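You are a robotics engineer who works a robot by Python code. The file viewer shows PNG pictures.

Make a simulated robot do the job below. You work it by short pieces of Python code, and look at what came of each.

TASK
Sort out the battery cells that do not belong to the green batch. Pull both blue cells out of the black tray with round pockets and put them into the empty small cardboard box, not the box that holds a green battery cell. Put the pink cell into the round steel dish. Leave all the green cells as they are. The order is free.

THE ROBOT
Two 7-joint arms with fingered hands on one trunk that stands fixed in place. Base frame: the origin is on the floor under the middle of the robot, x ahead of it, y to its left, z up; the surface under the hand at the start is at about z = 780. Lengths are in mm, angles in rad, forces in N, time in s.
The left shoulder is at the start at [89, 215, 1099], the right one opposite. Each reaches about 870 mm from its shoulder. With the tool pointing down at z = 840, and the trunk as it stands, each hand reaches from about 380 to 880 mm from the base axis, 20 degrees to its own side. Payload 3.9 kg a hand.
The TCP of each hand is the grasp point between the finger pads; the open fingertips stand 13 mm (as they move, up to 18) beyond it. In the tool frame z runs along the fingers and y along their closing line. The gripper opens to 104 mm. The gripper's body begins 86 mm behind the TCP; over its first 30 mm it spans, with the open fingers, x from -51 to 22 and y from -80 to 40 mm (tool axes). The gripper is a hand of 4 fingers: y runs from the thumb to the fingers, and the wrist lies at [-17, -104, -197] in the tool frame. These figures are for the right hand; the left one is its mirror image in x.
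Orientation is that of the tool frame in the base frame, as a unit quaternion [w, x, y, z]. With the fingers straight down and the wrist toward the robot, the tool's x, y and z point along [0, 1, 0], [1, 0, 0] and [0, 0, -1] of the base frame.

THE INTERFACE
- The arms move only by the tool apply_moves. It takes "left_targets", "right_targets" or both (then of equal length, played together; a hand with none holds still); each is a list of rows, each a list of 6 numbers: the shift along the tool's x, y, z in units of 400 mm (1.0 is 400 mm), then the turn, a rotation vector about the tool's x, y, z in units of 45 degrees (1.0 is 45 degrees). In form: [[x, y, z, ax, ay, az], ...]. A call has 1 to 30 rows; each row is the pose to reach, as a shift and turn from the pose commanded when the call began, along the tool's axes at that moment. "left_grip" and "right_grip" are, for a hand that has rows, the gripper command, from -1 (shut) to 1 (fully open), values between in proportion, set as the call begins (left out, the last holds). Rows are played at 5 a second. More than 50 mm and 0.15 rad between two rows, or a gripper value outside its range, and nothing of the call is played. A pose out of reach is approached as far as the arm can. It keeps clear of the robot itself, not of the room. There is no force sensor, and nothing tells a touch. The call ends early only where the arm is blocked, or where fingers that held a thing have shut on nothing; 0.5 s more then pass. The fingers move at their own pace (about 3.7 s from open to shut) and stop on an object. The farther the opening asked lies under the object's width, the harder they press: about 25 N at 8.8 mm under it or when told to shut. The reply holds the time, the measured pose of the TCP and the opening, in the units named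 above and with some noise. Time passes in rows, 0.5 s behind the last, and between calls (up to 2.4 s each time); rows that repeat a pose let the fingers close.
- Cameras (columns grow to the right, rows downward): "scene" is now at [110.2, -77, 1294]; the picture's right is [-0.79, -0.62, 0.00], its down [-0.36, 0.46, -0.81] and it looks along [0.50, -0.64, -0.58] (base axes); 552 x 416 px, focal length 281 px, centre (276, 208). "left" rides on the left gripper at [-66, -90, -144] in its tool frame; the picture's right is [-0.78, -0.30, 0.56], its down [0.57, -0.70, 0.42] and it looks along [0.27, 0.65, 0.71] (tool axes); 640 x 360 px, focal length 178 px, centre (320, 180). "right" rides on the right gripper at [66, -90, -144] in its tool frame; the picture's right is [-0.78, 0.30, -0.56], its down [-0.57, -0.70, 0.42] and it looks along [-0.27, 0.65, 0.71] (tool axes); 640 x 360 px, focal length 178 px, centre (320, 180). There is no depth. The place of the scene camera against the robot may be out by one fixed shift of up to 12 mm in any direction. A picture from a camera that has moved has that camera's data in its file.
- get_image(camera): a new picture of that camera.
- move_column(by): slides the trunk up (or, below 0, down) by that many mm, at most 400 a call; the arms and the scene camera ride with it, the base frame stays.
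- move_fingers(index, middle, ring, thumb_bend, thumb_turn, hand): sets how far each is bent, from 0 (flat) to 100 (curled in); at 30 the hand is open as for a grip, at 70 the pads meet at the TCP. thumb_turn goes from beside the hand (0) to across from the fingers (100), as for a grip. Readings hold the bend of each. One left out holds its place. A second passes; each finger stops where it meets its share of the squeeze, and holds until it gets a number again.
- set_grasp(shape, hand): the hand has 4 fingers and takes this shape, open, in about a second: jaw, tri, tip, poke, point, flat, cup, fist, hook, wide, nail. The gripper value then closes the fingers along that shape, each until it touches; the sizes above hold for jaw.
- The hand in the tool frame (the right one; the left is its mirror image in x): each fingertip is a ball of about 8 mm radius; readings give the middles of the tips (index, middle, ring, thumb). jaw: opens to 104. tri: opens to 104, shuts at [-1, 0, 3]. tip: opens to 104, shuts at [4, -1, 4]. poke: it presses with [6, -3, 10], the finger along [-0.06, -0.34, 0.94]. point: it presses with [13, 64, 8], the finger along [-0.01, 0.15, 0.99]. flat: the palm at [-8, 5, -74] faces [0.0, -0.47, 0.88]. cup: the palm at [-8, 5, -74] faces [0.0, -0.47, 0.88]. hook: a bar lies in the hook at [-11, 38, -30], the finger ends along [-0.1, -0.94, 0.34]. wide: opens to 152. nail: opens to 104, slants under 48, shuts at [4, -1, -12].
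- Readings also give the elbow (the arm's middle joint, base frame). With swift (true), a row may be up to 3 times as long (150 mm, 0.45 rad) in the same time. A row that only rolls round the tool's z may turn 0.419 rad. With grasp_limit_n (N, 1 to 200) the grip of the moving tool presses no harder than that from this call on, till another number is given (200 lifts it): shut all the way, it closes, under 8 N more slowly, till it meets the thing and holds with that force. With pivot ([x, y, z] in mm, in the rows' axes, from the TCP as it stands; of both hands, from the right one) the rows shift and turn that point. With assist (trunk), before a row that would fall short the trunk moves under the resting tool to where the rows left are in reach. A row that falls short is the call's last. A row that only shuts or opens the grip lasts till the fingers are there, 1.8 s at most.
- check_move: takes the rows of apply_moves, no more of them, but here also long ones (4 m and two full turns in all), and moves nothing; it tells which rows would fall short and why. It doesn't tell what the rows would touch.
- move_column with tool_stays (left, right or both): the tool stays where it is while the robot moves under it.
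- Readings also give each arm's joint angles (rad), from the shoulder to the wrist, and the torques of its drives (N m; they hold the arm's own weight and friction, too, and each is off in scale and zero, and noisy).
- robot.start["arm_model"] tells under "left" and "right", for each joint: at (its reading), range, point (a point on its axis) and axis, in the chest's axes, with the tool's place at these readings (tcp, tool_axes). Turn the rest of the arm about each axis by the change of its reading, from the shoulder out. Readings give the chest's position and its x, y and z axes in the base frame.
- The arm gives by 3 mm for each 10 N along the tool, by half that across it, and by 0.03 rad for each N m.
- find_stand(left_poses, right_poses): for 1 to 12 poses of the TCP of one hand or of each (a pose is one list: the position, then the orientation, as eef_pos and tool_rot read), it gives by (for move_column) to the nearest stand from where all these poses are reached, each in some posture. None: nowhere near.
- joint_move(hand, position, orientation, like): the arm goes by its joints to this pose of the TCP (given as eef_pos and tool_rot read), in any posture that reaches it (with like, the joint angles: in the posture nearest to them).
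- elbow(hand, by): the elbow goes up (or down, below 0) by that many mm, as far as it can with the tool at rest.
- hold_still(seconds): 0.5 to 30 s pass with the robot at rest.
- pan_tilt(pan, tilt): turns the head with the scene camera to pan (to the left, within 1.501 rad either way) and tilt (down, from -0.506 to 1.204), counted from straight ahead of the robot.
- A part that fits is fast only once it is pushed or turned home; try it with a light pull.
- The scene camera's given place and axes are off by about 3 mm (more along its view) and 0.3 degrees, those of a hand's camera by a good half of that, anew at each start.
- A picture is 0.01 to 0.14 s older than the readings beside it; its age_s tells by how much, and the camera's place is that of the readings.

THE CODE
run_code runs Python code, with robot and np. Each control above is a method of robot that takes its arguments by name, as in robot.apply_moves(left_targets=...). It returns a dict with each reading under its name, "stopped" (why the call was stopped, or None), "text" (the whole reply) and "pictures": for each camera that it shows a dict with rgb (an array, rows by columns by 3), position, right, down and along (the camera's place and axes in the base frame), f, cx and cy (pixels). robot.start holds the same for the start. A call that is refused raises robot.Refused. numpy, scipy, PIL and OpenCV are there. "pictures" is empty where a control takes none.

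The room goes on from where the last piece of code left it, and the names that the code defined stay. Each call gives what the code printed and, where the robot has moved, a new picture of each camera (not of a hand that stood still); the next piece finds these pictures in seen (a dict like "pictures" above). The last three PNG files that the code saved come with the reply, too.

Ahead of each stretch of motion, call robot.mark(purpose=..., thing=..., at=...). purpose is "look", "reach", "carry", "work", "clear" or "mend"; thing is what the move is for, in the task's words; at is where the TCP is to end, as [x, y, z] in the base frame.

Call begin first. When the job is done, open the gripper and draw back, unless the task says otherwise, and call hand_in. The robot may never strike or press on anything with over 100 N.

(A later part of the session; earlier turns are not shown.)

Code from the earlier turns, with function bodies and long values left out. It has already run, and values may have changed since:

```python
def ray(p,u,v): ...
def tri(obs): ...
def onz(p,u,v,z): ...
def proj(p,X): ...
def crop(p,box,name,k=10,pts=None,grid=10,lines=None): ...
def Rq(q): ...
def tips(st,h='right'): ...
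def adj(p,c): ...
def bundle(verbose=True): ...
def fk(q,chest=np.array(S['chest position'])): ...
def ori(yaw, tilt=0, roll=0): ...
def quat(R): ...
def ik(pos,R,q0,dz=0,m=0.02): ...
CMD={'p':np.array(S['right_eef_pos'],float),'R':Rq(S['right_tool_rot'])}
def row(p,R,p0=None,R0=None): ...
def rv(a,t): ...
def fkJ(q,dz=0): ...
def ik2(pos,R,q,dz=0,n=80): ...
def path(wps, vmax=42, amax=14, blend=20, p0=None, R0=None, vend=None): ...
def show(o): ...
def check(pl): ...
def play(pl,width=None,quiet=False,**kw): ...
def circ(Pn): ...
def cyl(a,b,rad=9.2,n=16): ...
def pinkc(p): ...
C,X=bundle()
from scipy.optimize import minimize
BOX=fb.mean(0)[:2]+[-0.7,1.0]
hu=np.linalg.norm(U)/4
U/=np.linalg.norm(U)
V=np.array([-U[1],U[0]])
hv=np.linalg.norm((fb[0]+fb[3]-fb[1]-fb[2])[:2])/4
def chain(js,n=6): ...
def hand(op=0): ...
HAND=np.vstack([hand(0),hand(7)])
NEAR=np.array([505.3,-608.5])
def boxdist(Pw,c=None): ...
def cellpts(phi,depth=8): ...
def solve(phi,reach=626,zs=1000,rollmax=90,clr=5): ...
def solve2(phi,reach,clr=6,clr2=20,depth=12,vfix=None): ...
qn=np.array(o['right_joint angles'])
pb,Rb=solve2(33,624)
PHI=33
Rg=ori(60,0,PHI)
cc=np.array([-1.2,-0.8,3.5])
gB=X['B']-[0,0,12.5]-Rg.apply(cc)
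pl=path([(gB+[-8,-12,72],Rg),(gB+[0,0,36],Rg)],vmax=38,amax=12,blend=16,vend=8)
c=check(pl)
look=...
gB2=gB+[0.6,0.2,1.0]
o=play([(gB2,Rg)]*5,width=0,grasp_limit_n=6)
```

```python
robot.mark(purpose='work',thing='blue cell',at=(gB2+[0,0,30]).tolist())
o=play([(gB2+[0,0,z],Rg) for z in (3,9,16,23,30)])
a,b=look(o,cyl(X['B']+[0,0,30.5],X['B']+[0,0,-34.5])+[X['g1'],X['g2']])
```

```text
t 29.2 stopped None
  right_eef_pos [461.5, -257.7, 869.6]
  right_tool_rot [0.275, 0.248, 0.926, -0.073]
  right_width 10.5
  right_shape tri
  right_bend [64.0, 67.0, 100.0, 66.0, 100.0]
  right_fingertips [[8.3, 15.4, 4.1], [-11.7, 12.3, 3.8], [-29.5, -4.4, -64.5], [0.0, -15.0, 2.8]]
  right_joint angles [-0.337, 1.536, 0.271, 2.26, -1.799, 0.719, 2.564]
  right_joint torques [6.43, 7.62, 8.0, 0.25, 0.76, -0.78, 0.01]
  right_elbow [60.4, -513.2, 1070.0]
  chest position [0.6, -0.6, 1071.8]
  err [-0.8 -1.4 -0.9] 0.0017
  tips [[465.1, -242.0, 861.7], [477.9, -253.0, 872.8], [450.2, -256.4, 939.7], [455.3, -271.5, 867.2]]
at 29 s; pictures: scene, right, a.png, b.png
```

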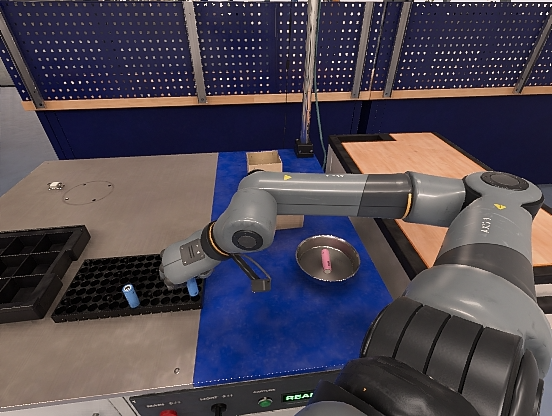

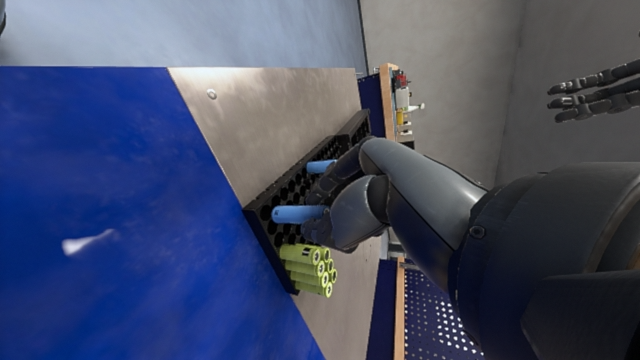

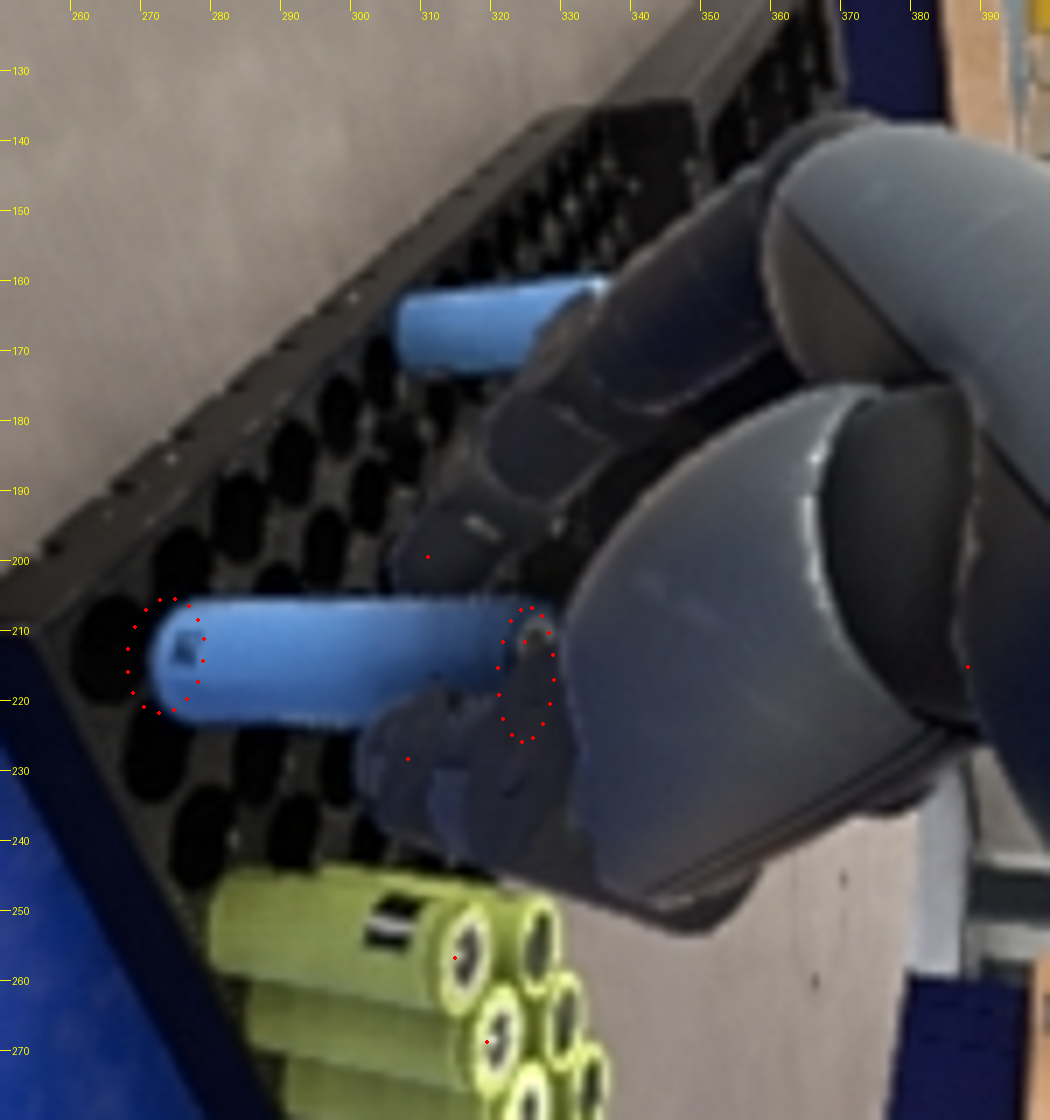

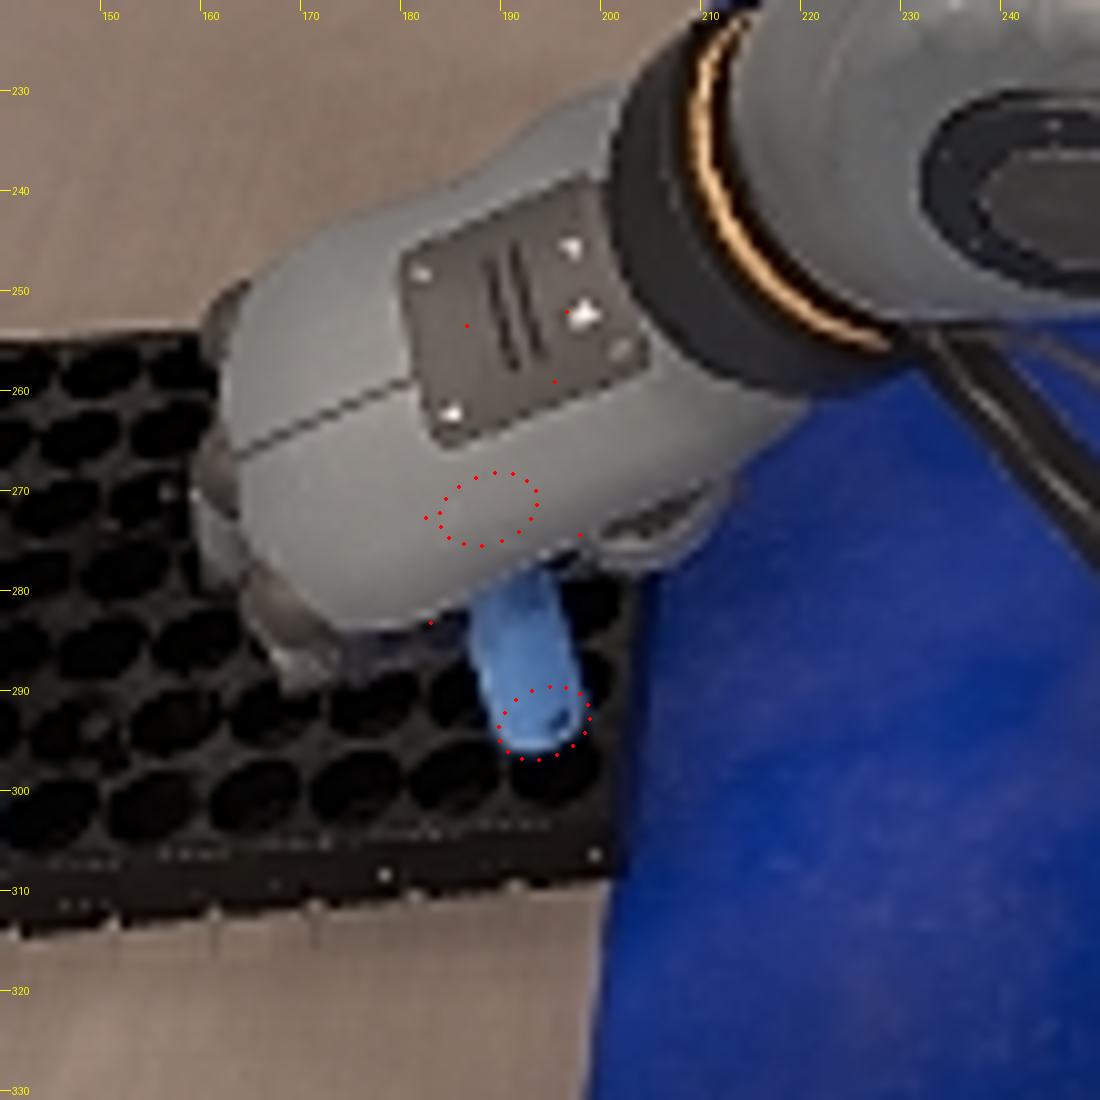

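```python
pb,Rb=solve2(33,625,vfix=-14)
ab=pb+[*(-2*U),68]
pl=path([(np.array([462,-268,945]),Rg),(ab+[*(-12*U),14],Rb),(ab,Rb)],vmax=36,amax=10,blend=14,vend=6)
c=check(pl)
cp,ax=cellpts(33,12)
for p,R in pl:
    h=p+R.apply(HAND[:,:3]);w=p+R.apply(cp)
    print(np.round(p),'hand low',round((h[:,2]-HAND[:,3]).min()),'cell bottom',np.round(w[-1]))
check(pl+[(pb,Rb)])
if 'every row' in c['text']:
    robot.mark(purpose='carry',thing='blue cell',at=pb.tolist())
    o=play(pl)
    def boxpts(c):
        K=[np.array([*(c+i*hu*U+j*hv*V),863]) for i,j in ((-1,-1),(-1,1),(1,1),(1,-1),(-1,-1))]
        return list(chain(K,7))+[k-[0,0,83] for k in K]
    def held(o):
        p=np.array(o['right_eef_pos']);w=p+Rq(o['right_tool_rot']).apply(cp);return cyl(w[0],w[-1])
    a,b=look(o,boxpts(BOX)+held(o),rb=(190,120,380,290))
```

```text
33 625 [-23. -14.   9.  22.  -8.  57.] bottom 816 com 850 tilt 25 -0.0
22 rows: every row is in reach
right fingertips at the last pose, as now bent (base frame): [[686.0, -751.0, 926.0], [689.0, -761.0, 943.0], [663.0, -721.0, 997.0], [661.0, -765.0, 938.0]]
[ 462. -257.  877.] hand low 861 cell bottom [ 465. -260.  822.]
[ 462. -260.  894.] hand low 877 cell bottom [ 464. -262.  838.]
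[ 462. -264.  919.] hand low 903 cell bottom [ 464. -267.  864.]
[ 466. -278.  943.] hand low 927 cell bottom [ 469. -281.  888.]
[ 479. -309.  945.] hand low 929 cell bottom [ 482. -313.  891.]
[ 493. -341.  946.] hand low 929 cell bottom [ 496. -347.  891.]
[ 507. -373.  946.] hand low 929 cell bottom [ 510. -381.  892.]
[ 520. -405.  947.] hand low 929 cell bottom [ 524. -415.  892.]
[ 534. -437.  947.] hand low 929 cell bottom [ 538. -448.  893.]
[ 548. -470.  947.] hand low 929 cell bottom [ 552. -482.  894.]
[ 561. -502.  948.] hand low 929 cell bottom [ 565. -516.  895.]
[ 575. -534.  948.] hand low 929 cell bottom [ 579. -550.  895.]
[ 588. -566.  949.] hand low 929 cell bottom [ 593. -584.  896.]
[ 602. -598.  949.] hand low 929 cell bottom [ 606. -617.  897.]
[ 616. -631.  949.] hand low 930 cell bottom [ 619. -651.  898.]
[ 629. -663.  950.] hand low 930 cell bottom [ 633. -685.  899.]
[ 642. -693.  950.] hand low 930 cell bottom [ 645. -717.  900.]
[ 653. -719.  950.] hand low 930 cell bottom [ 656. -743.  901.]
[ 662. -738.  949.] hand low 929 cell bottom [ 664. -763.  901.]
[ 668. -749.  945.] hand low 925 cell bottom [ 671. -775.  896.]
[ 673. -755.  939.] hand low 919 cell bottom [ 675. -781.  891.]
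[ 675. -757.  937.] hand low 917 cell bottom [ 677. -783.  888.]
23 rows: every row is in reach
right fingertips at the last pose, as now bent (base frame): [[688.0, -752.0, 858.0], [691.0, -762.0, 875.0], [665.0, -723.0, 929.0], [662.0, -766.0, 870.0]]
t 34.0 stopped None
  right_eef_pos [675.3, -756.4, 938.1]
  right_tool_rot [0.358, 0.468, 0.745, -0.314]
  right_width 11.1
  right_shape tri
  right_bend [65.0, 67.0, 100.0, 66.0, 100.0]
  right_fingertips [[8.3, 15.4, 4.1], [-10.7, 11.3, 4.6], [-29.5, -4.4, -64.5], [1.6, -15.0, 3.4]]
  right_joint angles [0.862, 1.185, -0.271, 0.461, -1.911, 0.642, 1.564]
  right_joint torques [14.05, 13.69, 4.54, 5.08, 0.9, -1.06, 0.05]
  right_elbow [248.2, -460.2, 1048.7]
  chest position [0.4, -0.1, 1070.8]
  err [0.5 0.6 1.4] 0.0044
  tips [[687.9, -750.1, 927.0], [690.1, -761.0, 942.9], [664.8, -720.2, 998.3], [661.8, -763.9, 936.9]]
at 34 s; pictures: scene, right, a.png, b.png
```

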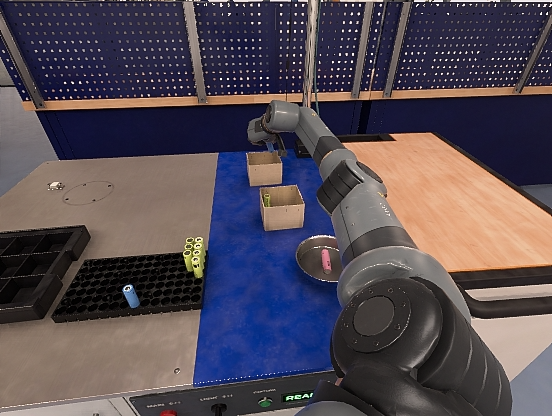

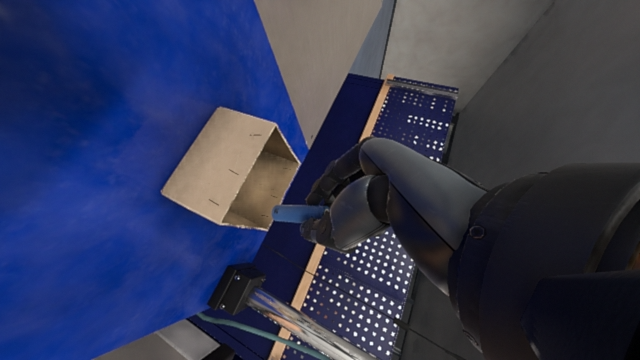

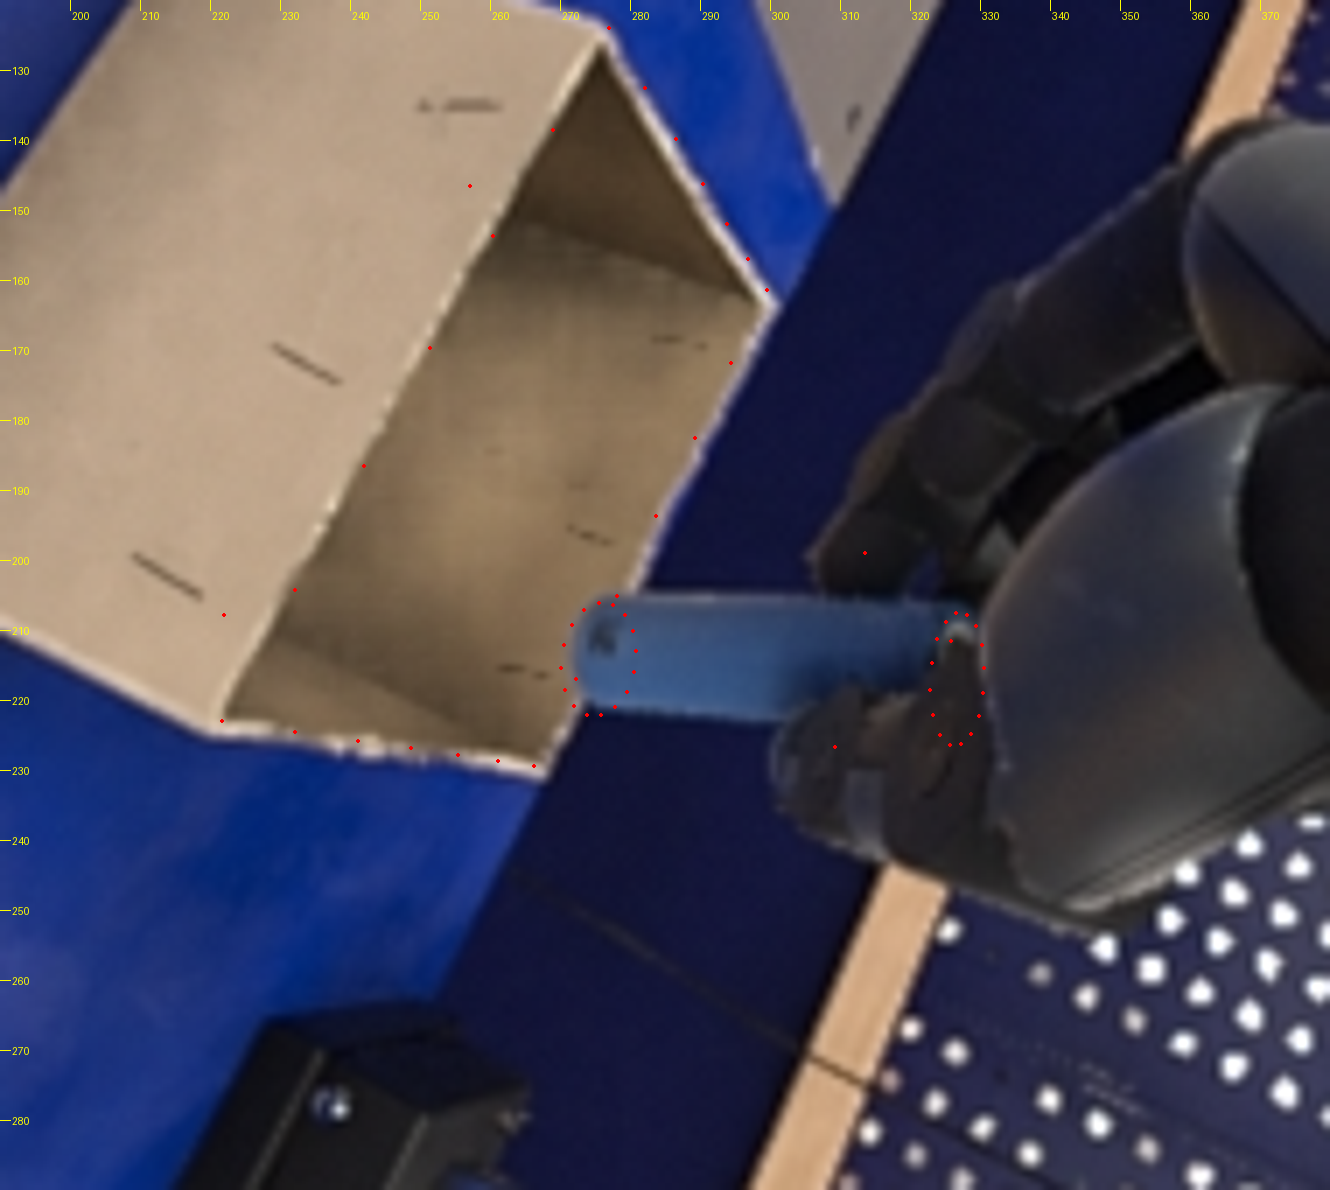

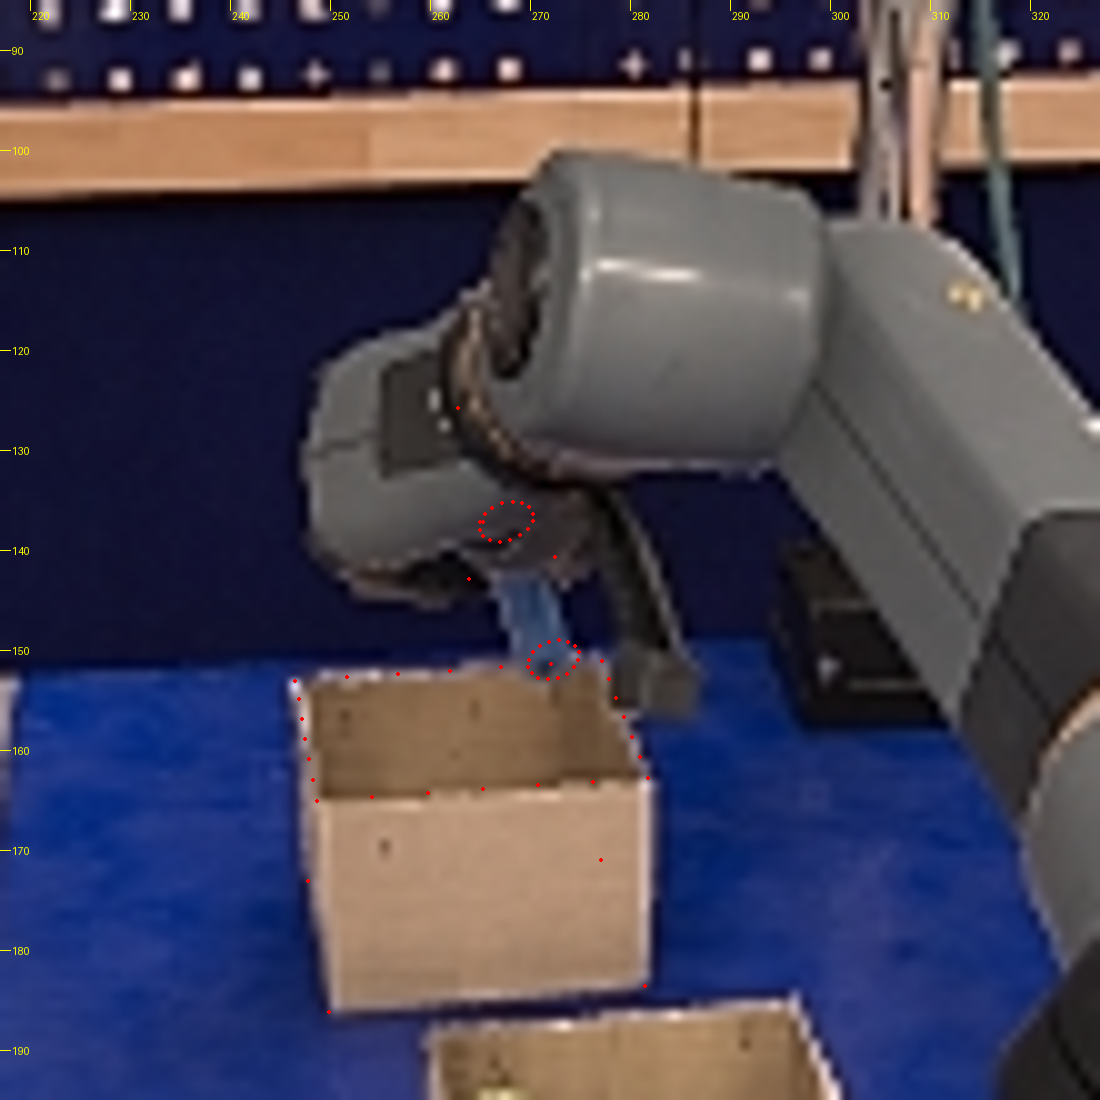

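```python
pb,Rb=solve2(33,627,clr=4.5,clr2=18,vfix=-14)
pb=pb-[0,0,0.8]
pl=path([(pb,Rb)],vmax=20,amax=8,vend=5)
c=check(pl)
if 'every row' in c['text']:
    o=play(pl)
    h=np.array(o['right_eef_pos'])+Rq(o['right_tool_rot']).apply(HAND[:,:3]);d=boxdist(h)-HAND[:,3];i=np.argsort(d)[:4];print(np.round(d[i],1),np.round(HAND[i]))
    a,b=look(o,boxpts(BOX)+held(o),rb=(230,110,410,300))
```

```text
33 627 [-22. -14.   6.  22.  -8.  57.] bottom 813 com 847 tilt 25 -0.0
7 rows: every row is in reach
right fingertips at the last pose, as now bent (base frame): [[689.0, -753.0, 855.0], [691.0, -763.0, 871.0], [666.0, -723.0, 926.0], [663.0, -766.0, 865.0]]
t 36.0 stopped None
  right_eef_pos [677.3, -759.5, 866.0]
  right_tool_rot [0.358, 0.465, 0.745, -0.317]
  right_width 10.8
  right_shape tri
  right_bend [66.0, 67.0, 100.0, 66.0, 100.0]
  right_fingertips [[7.9, 14.1, 3.2], [-10.7, 11.3, 4.6], [-29.5, -4.4, -64.5], [-0.7, -14.5, 2.2]]
  right_joint angles [0.848, 1.066, -0.225, 0.293, -1.826, 0.508, 1.361]
  right_joint torques [15.02, 13.63, 3.17, 5.26, 0.92, -0.84, -0.03]
  right_elbow [264.2, -441.8, 1022.7]
  chest position [0.5, -0.0, 1070.8]
  err [ 0.2 -0.4  0.8] 0.0057
  tips [[688.6, -753.2, 855.8], [692.1, -764.0, 870.8], [667.0, -722.9, 926.0], [664.7, -766.9, 867.4]]
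[4.6 4.6 4.8 4.9] [[  7.  29. -33.  10.]
 [  7.  29. -33.  10.]
 [ -1. -29.  -6.  10.]
 [ -2. -30.  -9.  10.]]
at 36 s; pictures: scene, right, a.png, b.png
```

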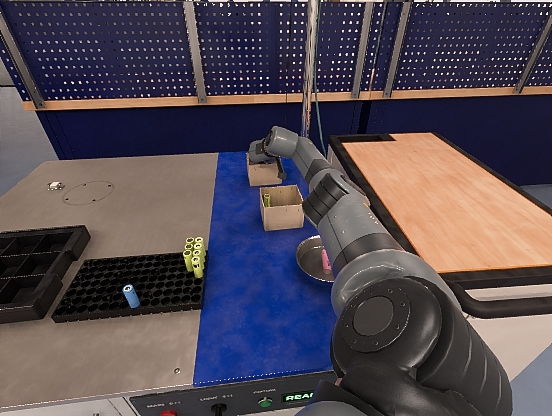

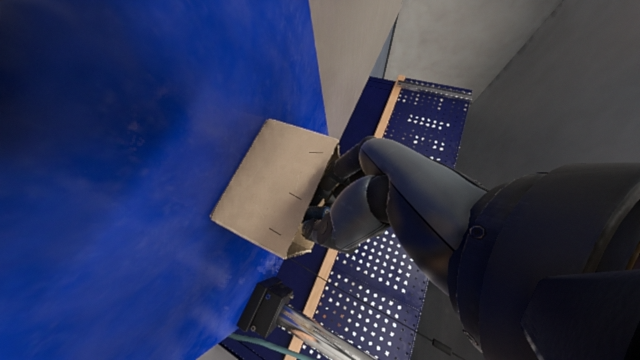

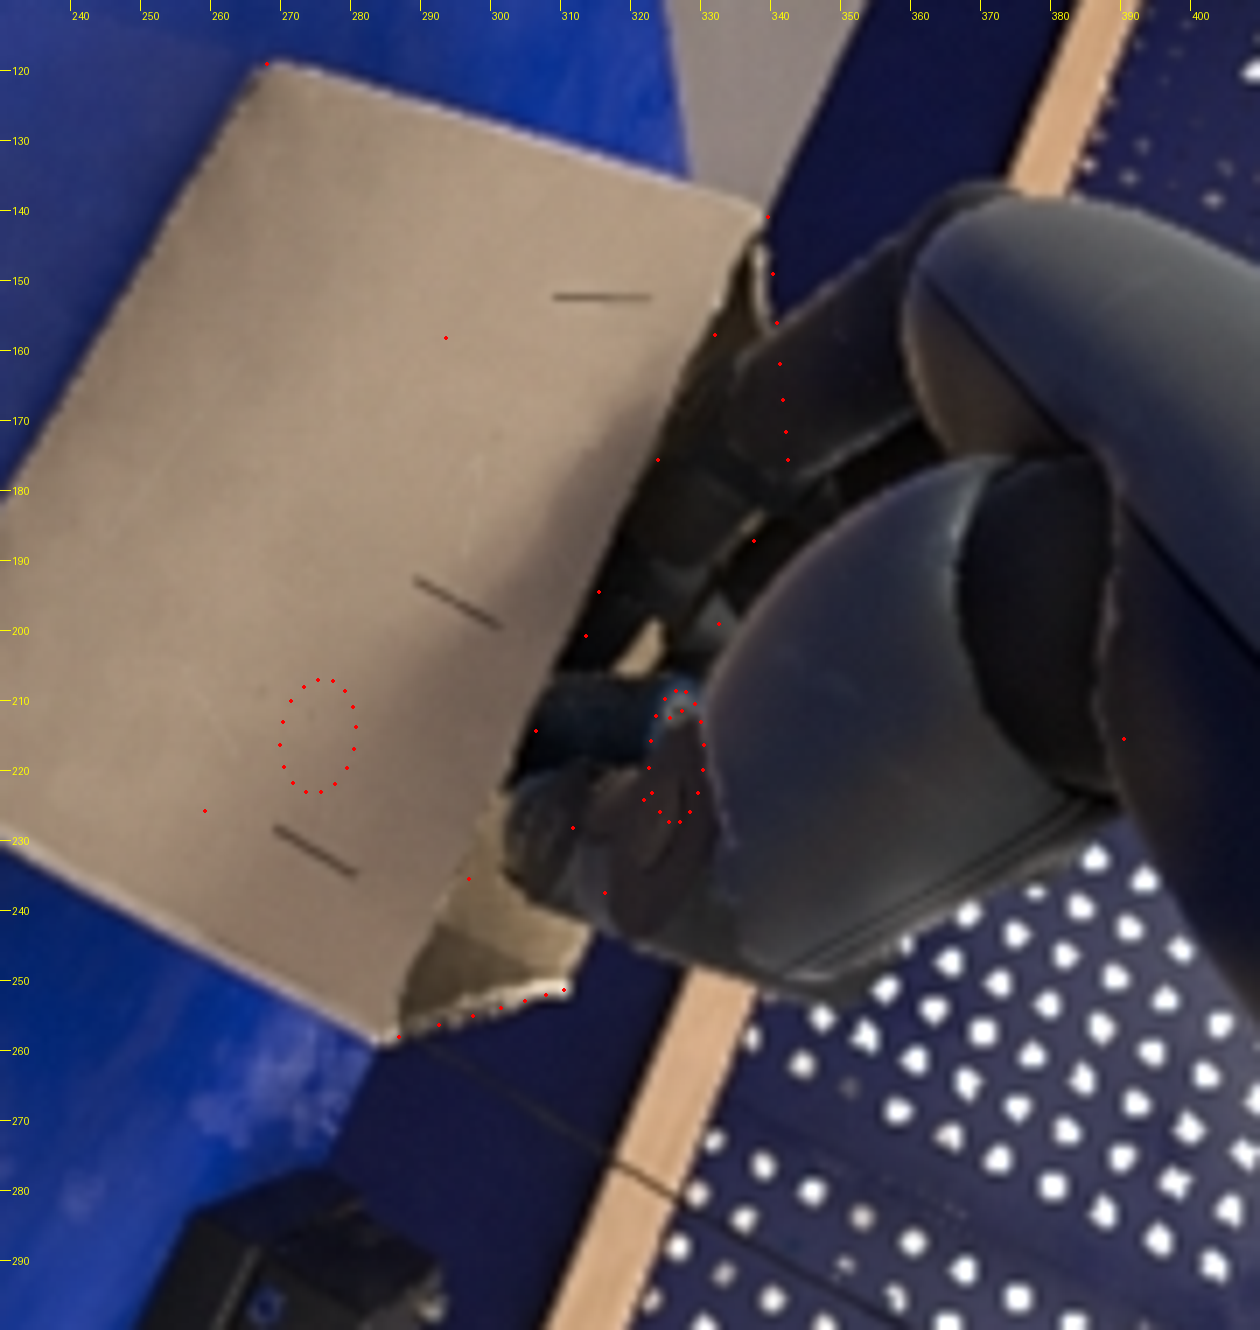

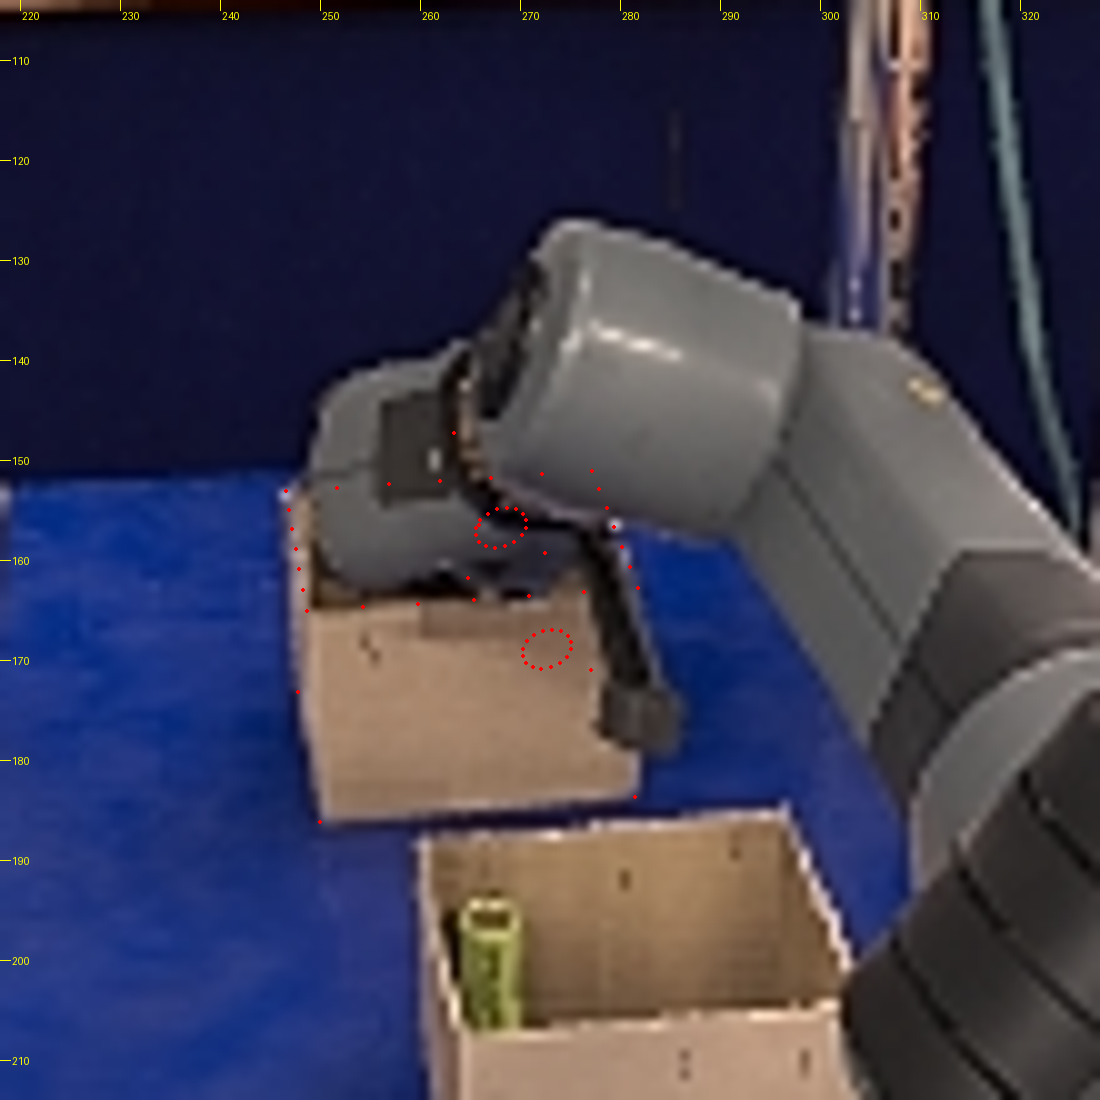

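```python
robot.mark(purpose='clear',thing='blue cell',at=pb.tolist())
o=play([(pb,Rb)],width=27)
a,b=look(o,boxpts(BOX),rb=(230,110,410,300))
RgA=ori(63,0,PHI)
gA=X['A']-[0,0,12.5]-RgA.apply(cc)+[0.8,0.2,1.0]
plA=path([(pb+[*(-10*U),62],Rb),(gA+[0,-25,84],RgA),(gA+[0,0,36],RgA)],vmax=44,amax=12,blend=16,vend=8)
cA=check(plA);check(plA+[(gA,RgA)])
for p,R in plA:
    h=p+R.apply(hand(14)[:,:3]);rr_=hand(14)[:,3]
    print(np.round(p),'hand low',round((h[:,2]-rr_).min()),round((boxdist(h)-rr_).min()),round((boxdist(h,NEAR)-rr_).min()))
```

```text
t 37.7 stopped None
  right_eef_pos [676.9, -759.6, 866.0]
  right_tool_rot [0.358, 0.465, 0.745, -0.317]
  right_width 25.9
  right_shape tri
  right_bend [60.0, 60.0, 95.0, 61.0, 100.0]
  right_fingertips [[9.0, 21.2, 4.3], [-11.2, 20.7, 3.6], [-29.2, -6.5, -53.8], [0.4, -21.4, 2.8]]
  right_joint angles [0.846, 1.066, -0.227, 0.297, -1.826, 0.51, 1.365]
  right_joint torques [14.57, 12.97, 3.3, 5.3, 0.94, -0.84, 0.04]
  right_elbow [264.0, -444.0, 1021.7]
  chest position [0.4, -0.0, 1070.8]
  err [-0.2 -0.5  0.8] 0.0057
  tips [[694.6, -751.1, 853.3], [700.3, -760.1, 870.4], [667.2, -732.3, 920.3], [657.8, -769.5, 867.1]]
20 rows: every row is in reach
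right fingertips at the last pose, as now bent (base frame): [[554.0, -148.0, 867.0], [569.0, -156.0, 878.0], [543.0, -174.0, 937.0], [541.0, -190.0, 873.0]]
21 rows: every row is in reach
right fingertips at the last pose, as now bent (base frame): [[554.0, -149.0, 831.0], [569.0, -156.0, 842.0], [543.0, -174.0, 901.0], [541.0, -190.0, 837.0]]
[ 676. -758.  873.] hand low 852 9 25
[ 674. -756.  893.] hand low 872 25 46
[ 670. -748.  920.] hand low 899 41 74
[ 661. -712.  927.] hand low 906 44 91
[ 652. -670.  927.] hand low 906 60 89
[ 643. -628.  927.] hand low 906 92 80
[ 634. -585.  926.] hand low 906 128 63
[ 625. -543.  926.] hand low 906 167 68
[ 616. -500.  926.] hand low 906 202 84
[ 607. -458.  926.] hand low 906 240 103
[ 598. -416.  926.] hand low 906 278 124
[ 588. -373.  925.] hand low 907 318 153
[ 579. -331.  925.] hand low 907 358 187
[ 570. -288.  925.] hand low 907 399 223
[ 561. -246.  925.] hand low 908 440 261
[ 554. -210.  923.] hand low 907 475 293
[ 550. -189.  911.] hand low 895 494 310
[ 550. -178.  893.] hand low 877 502 318
[ 550. -172.  881.] hand low 865 507 322
[ 550. -170.  876.] hand low 860 510 325
at 38 s; pictures: scene, right, a.png, b.png
```

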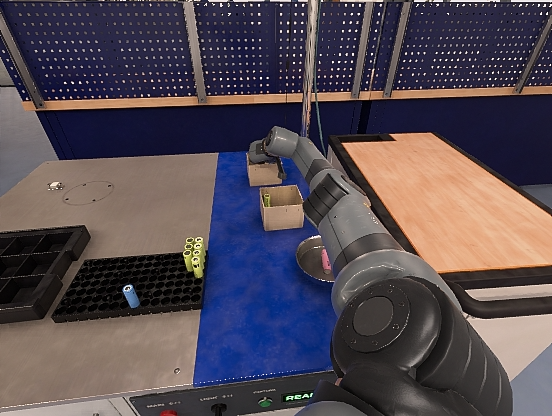

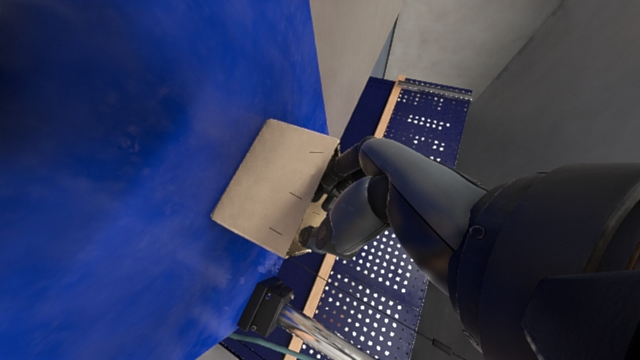

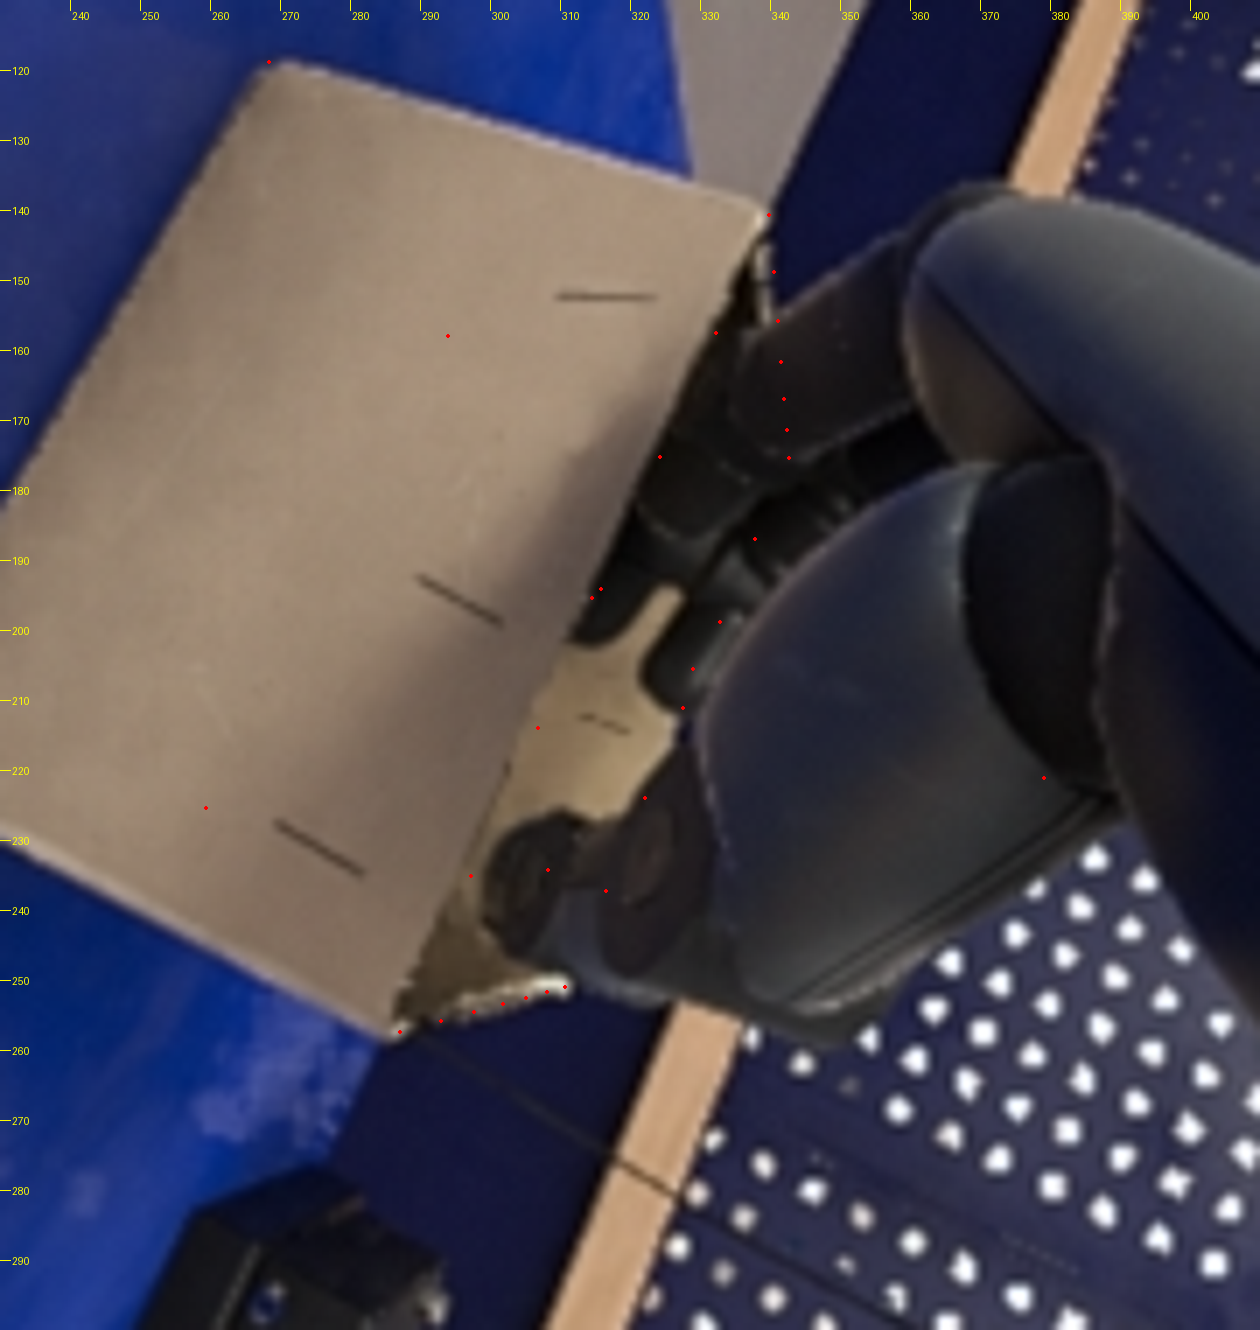

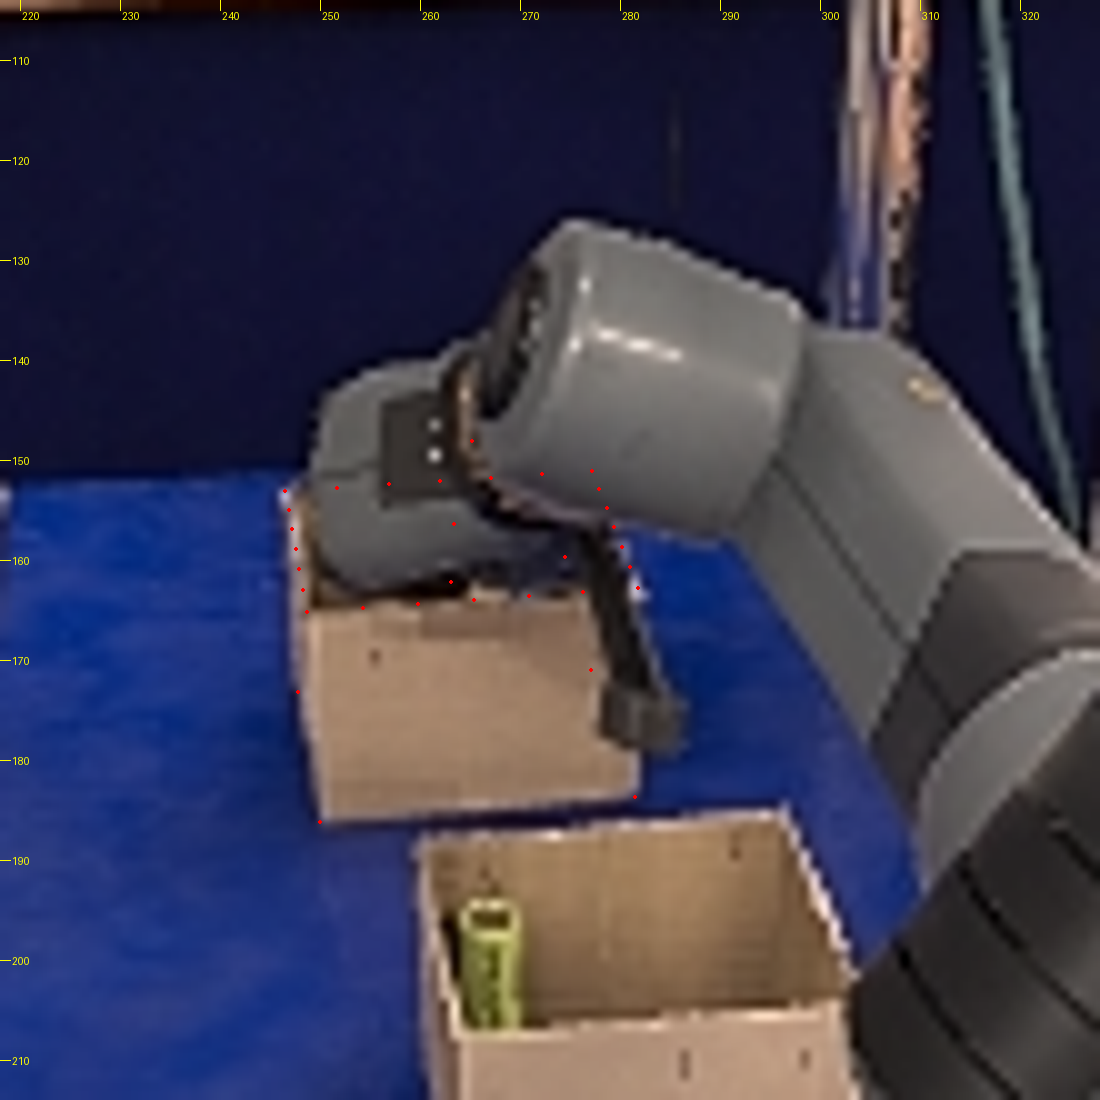

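```python
robot.mark(purpose='reach',thing='blue cell',at=gA.tolist())
o=play(plA,width=34)
a,b=look(o,cyl(X['A'],X['A']-[0,0,50])+[X['g1'],X['g2']])
```

```text
t 42.0 stopped None
  right_eef_pos [549.2, -170.9, 874.1]
  right_tool_rot [0.278, 0.223, 0.932, -0.067]
  right_width 32.6
  right_shape tri
  right_bend [57.0, 57.0, 95.0, 58.0, 100.0]
  right_fingertips [[9.4, 25.4, 4.4], [-11.3, 25.1, 4.4], [-29.2, -6.5, -53.8], [-1.1, -26.3, 3.5]]
  right_joint angles [0.518, 1.211, -0.419, 2.053, -2.042, 0.981, 2.662]
  right_joint torques [10.71, 7.12, 8.73, 2.08, 0.61, -0.89, 0.05]
  right_elbow [196.4, -473.4, 998.0]
  chest position [-1.0, -0.5, 1072.8]
  err [-1.  -1.2 -2.4] 0.0043
  tips [[555.8, -145.8, 865.2], [571.1, -153.9, 876.6], [541.8, -174.4, 935.1], [539.8, -195.6, 871.8]]
at 42 s; pictures: scene, right, a.png, b.png
```

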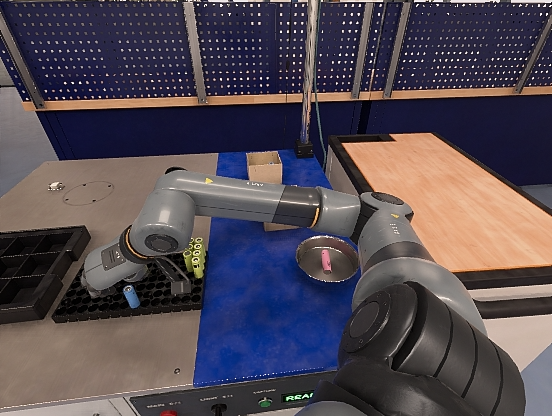

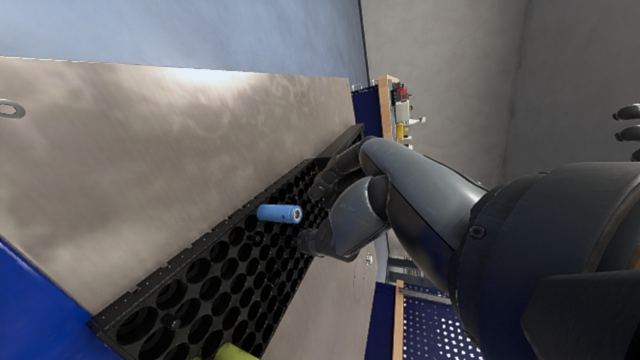

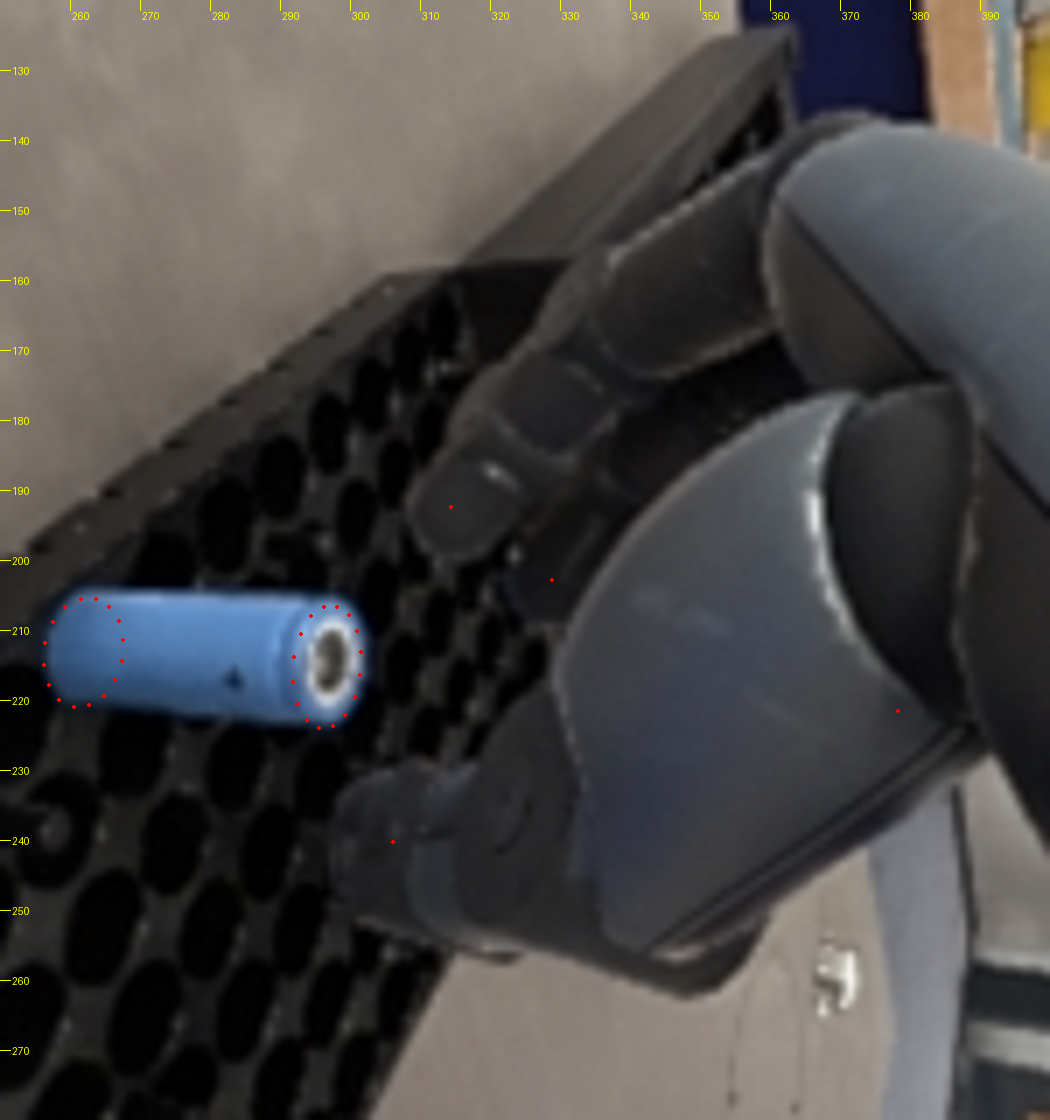

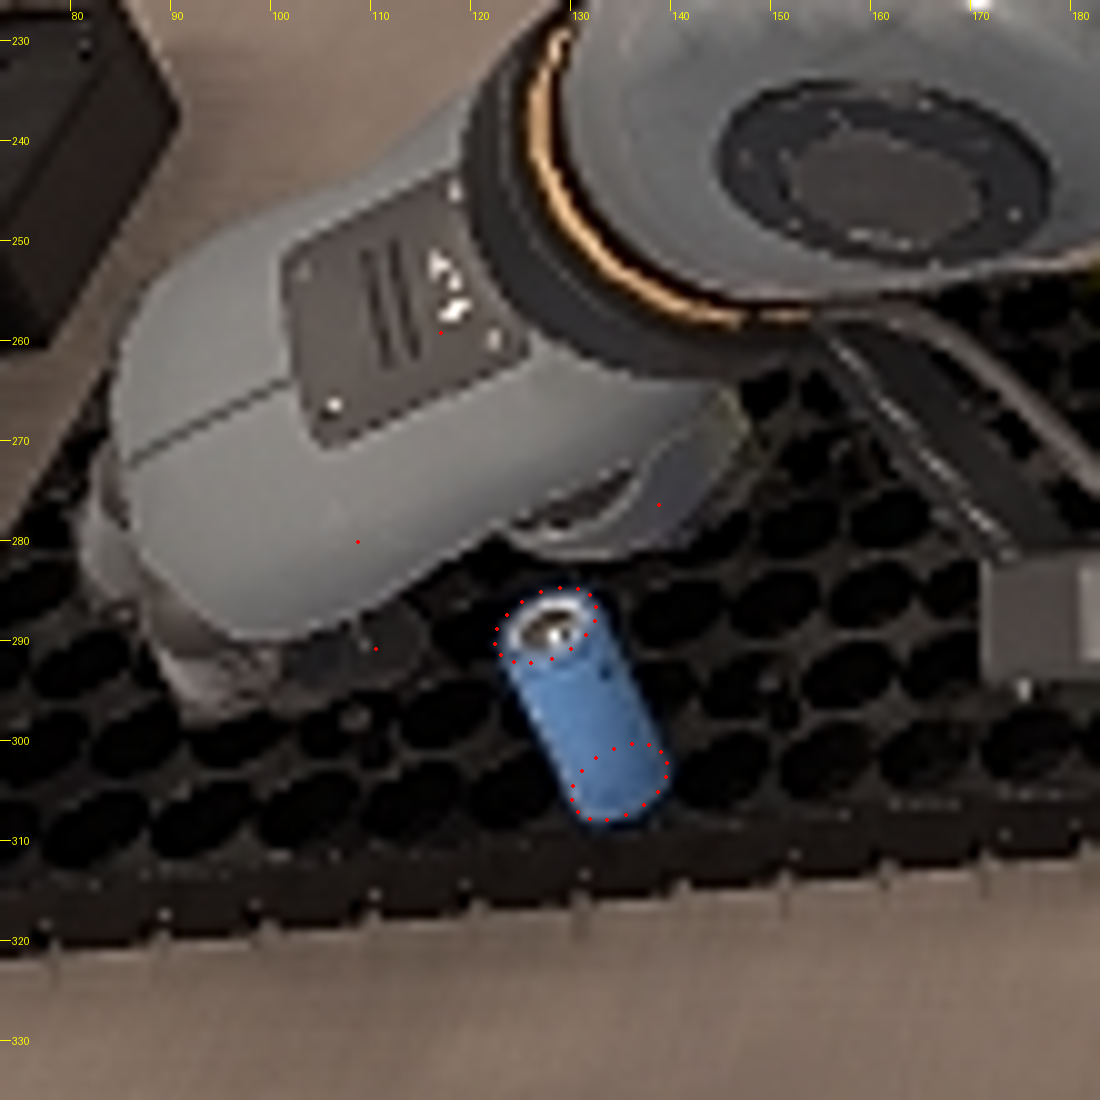

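```python
gA2=gA+[0.3,0.4,1.5]
o=play(path([(gA2,RgA)],vmax=18,amax=9),quiet=True)
o=play([(gA2,RgA)]*4,width=0,grasp_limit_n=6)
ft=np.array(o['right_fingertips']);gap=ft[:2,1].mean()-ft[3,1];print('gap',gap)
if 26<gap<31 and not o['stopped']:
    robot.mark(purpose='work',thing='blue cell',at=(gA2+[0,0,30]).tolist())
    o=play([(gA2+[0,0,z],RgA) for z in (3,9,16,23,30)])
a,b=look(o,held(o))
```

```text
t 45.4 stopped None
  right_eef_pos [549.2, -169.4, 839.9]
  right_tool_rot [0.278, 0.223, 0.932, -0.067]
  right_width 10.7
  right_shape tri
  right_bend [63.0, 66.0, 100.0, 67.0, 100.0]
  right_fingertips [[7.8, 15.8, 3.8], [-11.7, 13.5, 4.5], [-30.1, -6.4, -62.7], [-0.8, -13.3, 3.0]]
  right_joint angles [0.483, 1.194, -0.473, 2.037, -2.103, 0.916, 2.669]
  right_joint torques [11.41, 6.5, 8.63, 2.26, 0.51, -0.88, 0.01]
  right_elbow [192.7, -476.2, 988.6]
  chest position [-0.8, 0.1, 1072.4]
  err [-1.3 -0.1 -2.1] 0.0043
  tips [[552.4, -153.3, 832.4], [566.2, -162.9, 842.5], [538.1, -170.9, 908.8], [545.2, -182.3, 837.8]]
gap 27.950000000000003
t 46.8 stopped None
  right_eef_pos [549.9, -170.5, 869.5]
  right_tool_rot [0.278, 0.222, 0.932, -0.067]
  right_width 10.6
  right_shape tri
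  right_bend [63.0, 66.0, 100.0, 67.0, 100.0]
  right_fingertips [[7.8, 15.8, 3.8], [-11.7, 13.5, 4.5], [-30.6, -5.2, -64.4], [-0.8, -13.3, 3.0]]
  right_joint angles [0.522, 1.213, -0.433, 2.051, -2.047, 0.97, 2.667]
  right_joint torques [11.84, 6.22, 8.58, 1.52, 0.57, -0.8, 0.04]
  right_elbow [197.5, -476.6, 998.7]
  chest position [-0.8, 0.1, 1072.4]
  err [-0.6 -1.2 -2.5] 0.0054
  tips [[553.1, -154.4, 862.0], [566.9, -164.0, 872.1], [538.9, -170.7, 940.1], [546.0, -183.4, 867.4]]
at 47 s; pictures: scene, right, a.png, b.png
```

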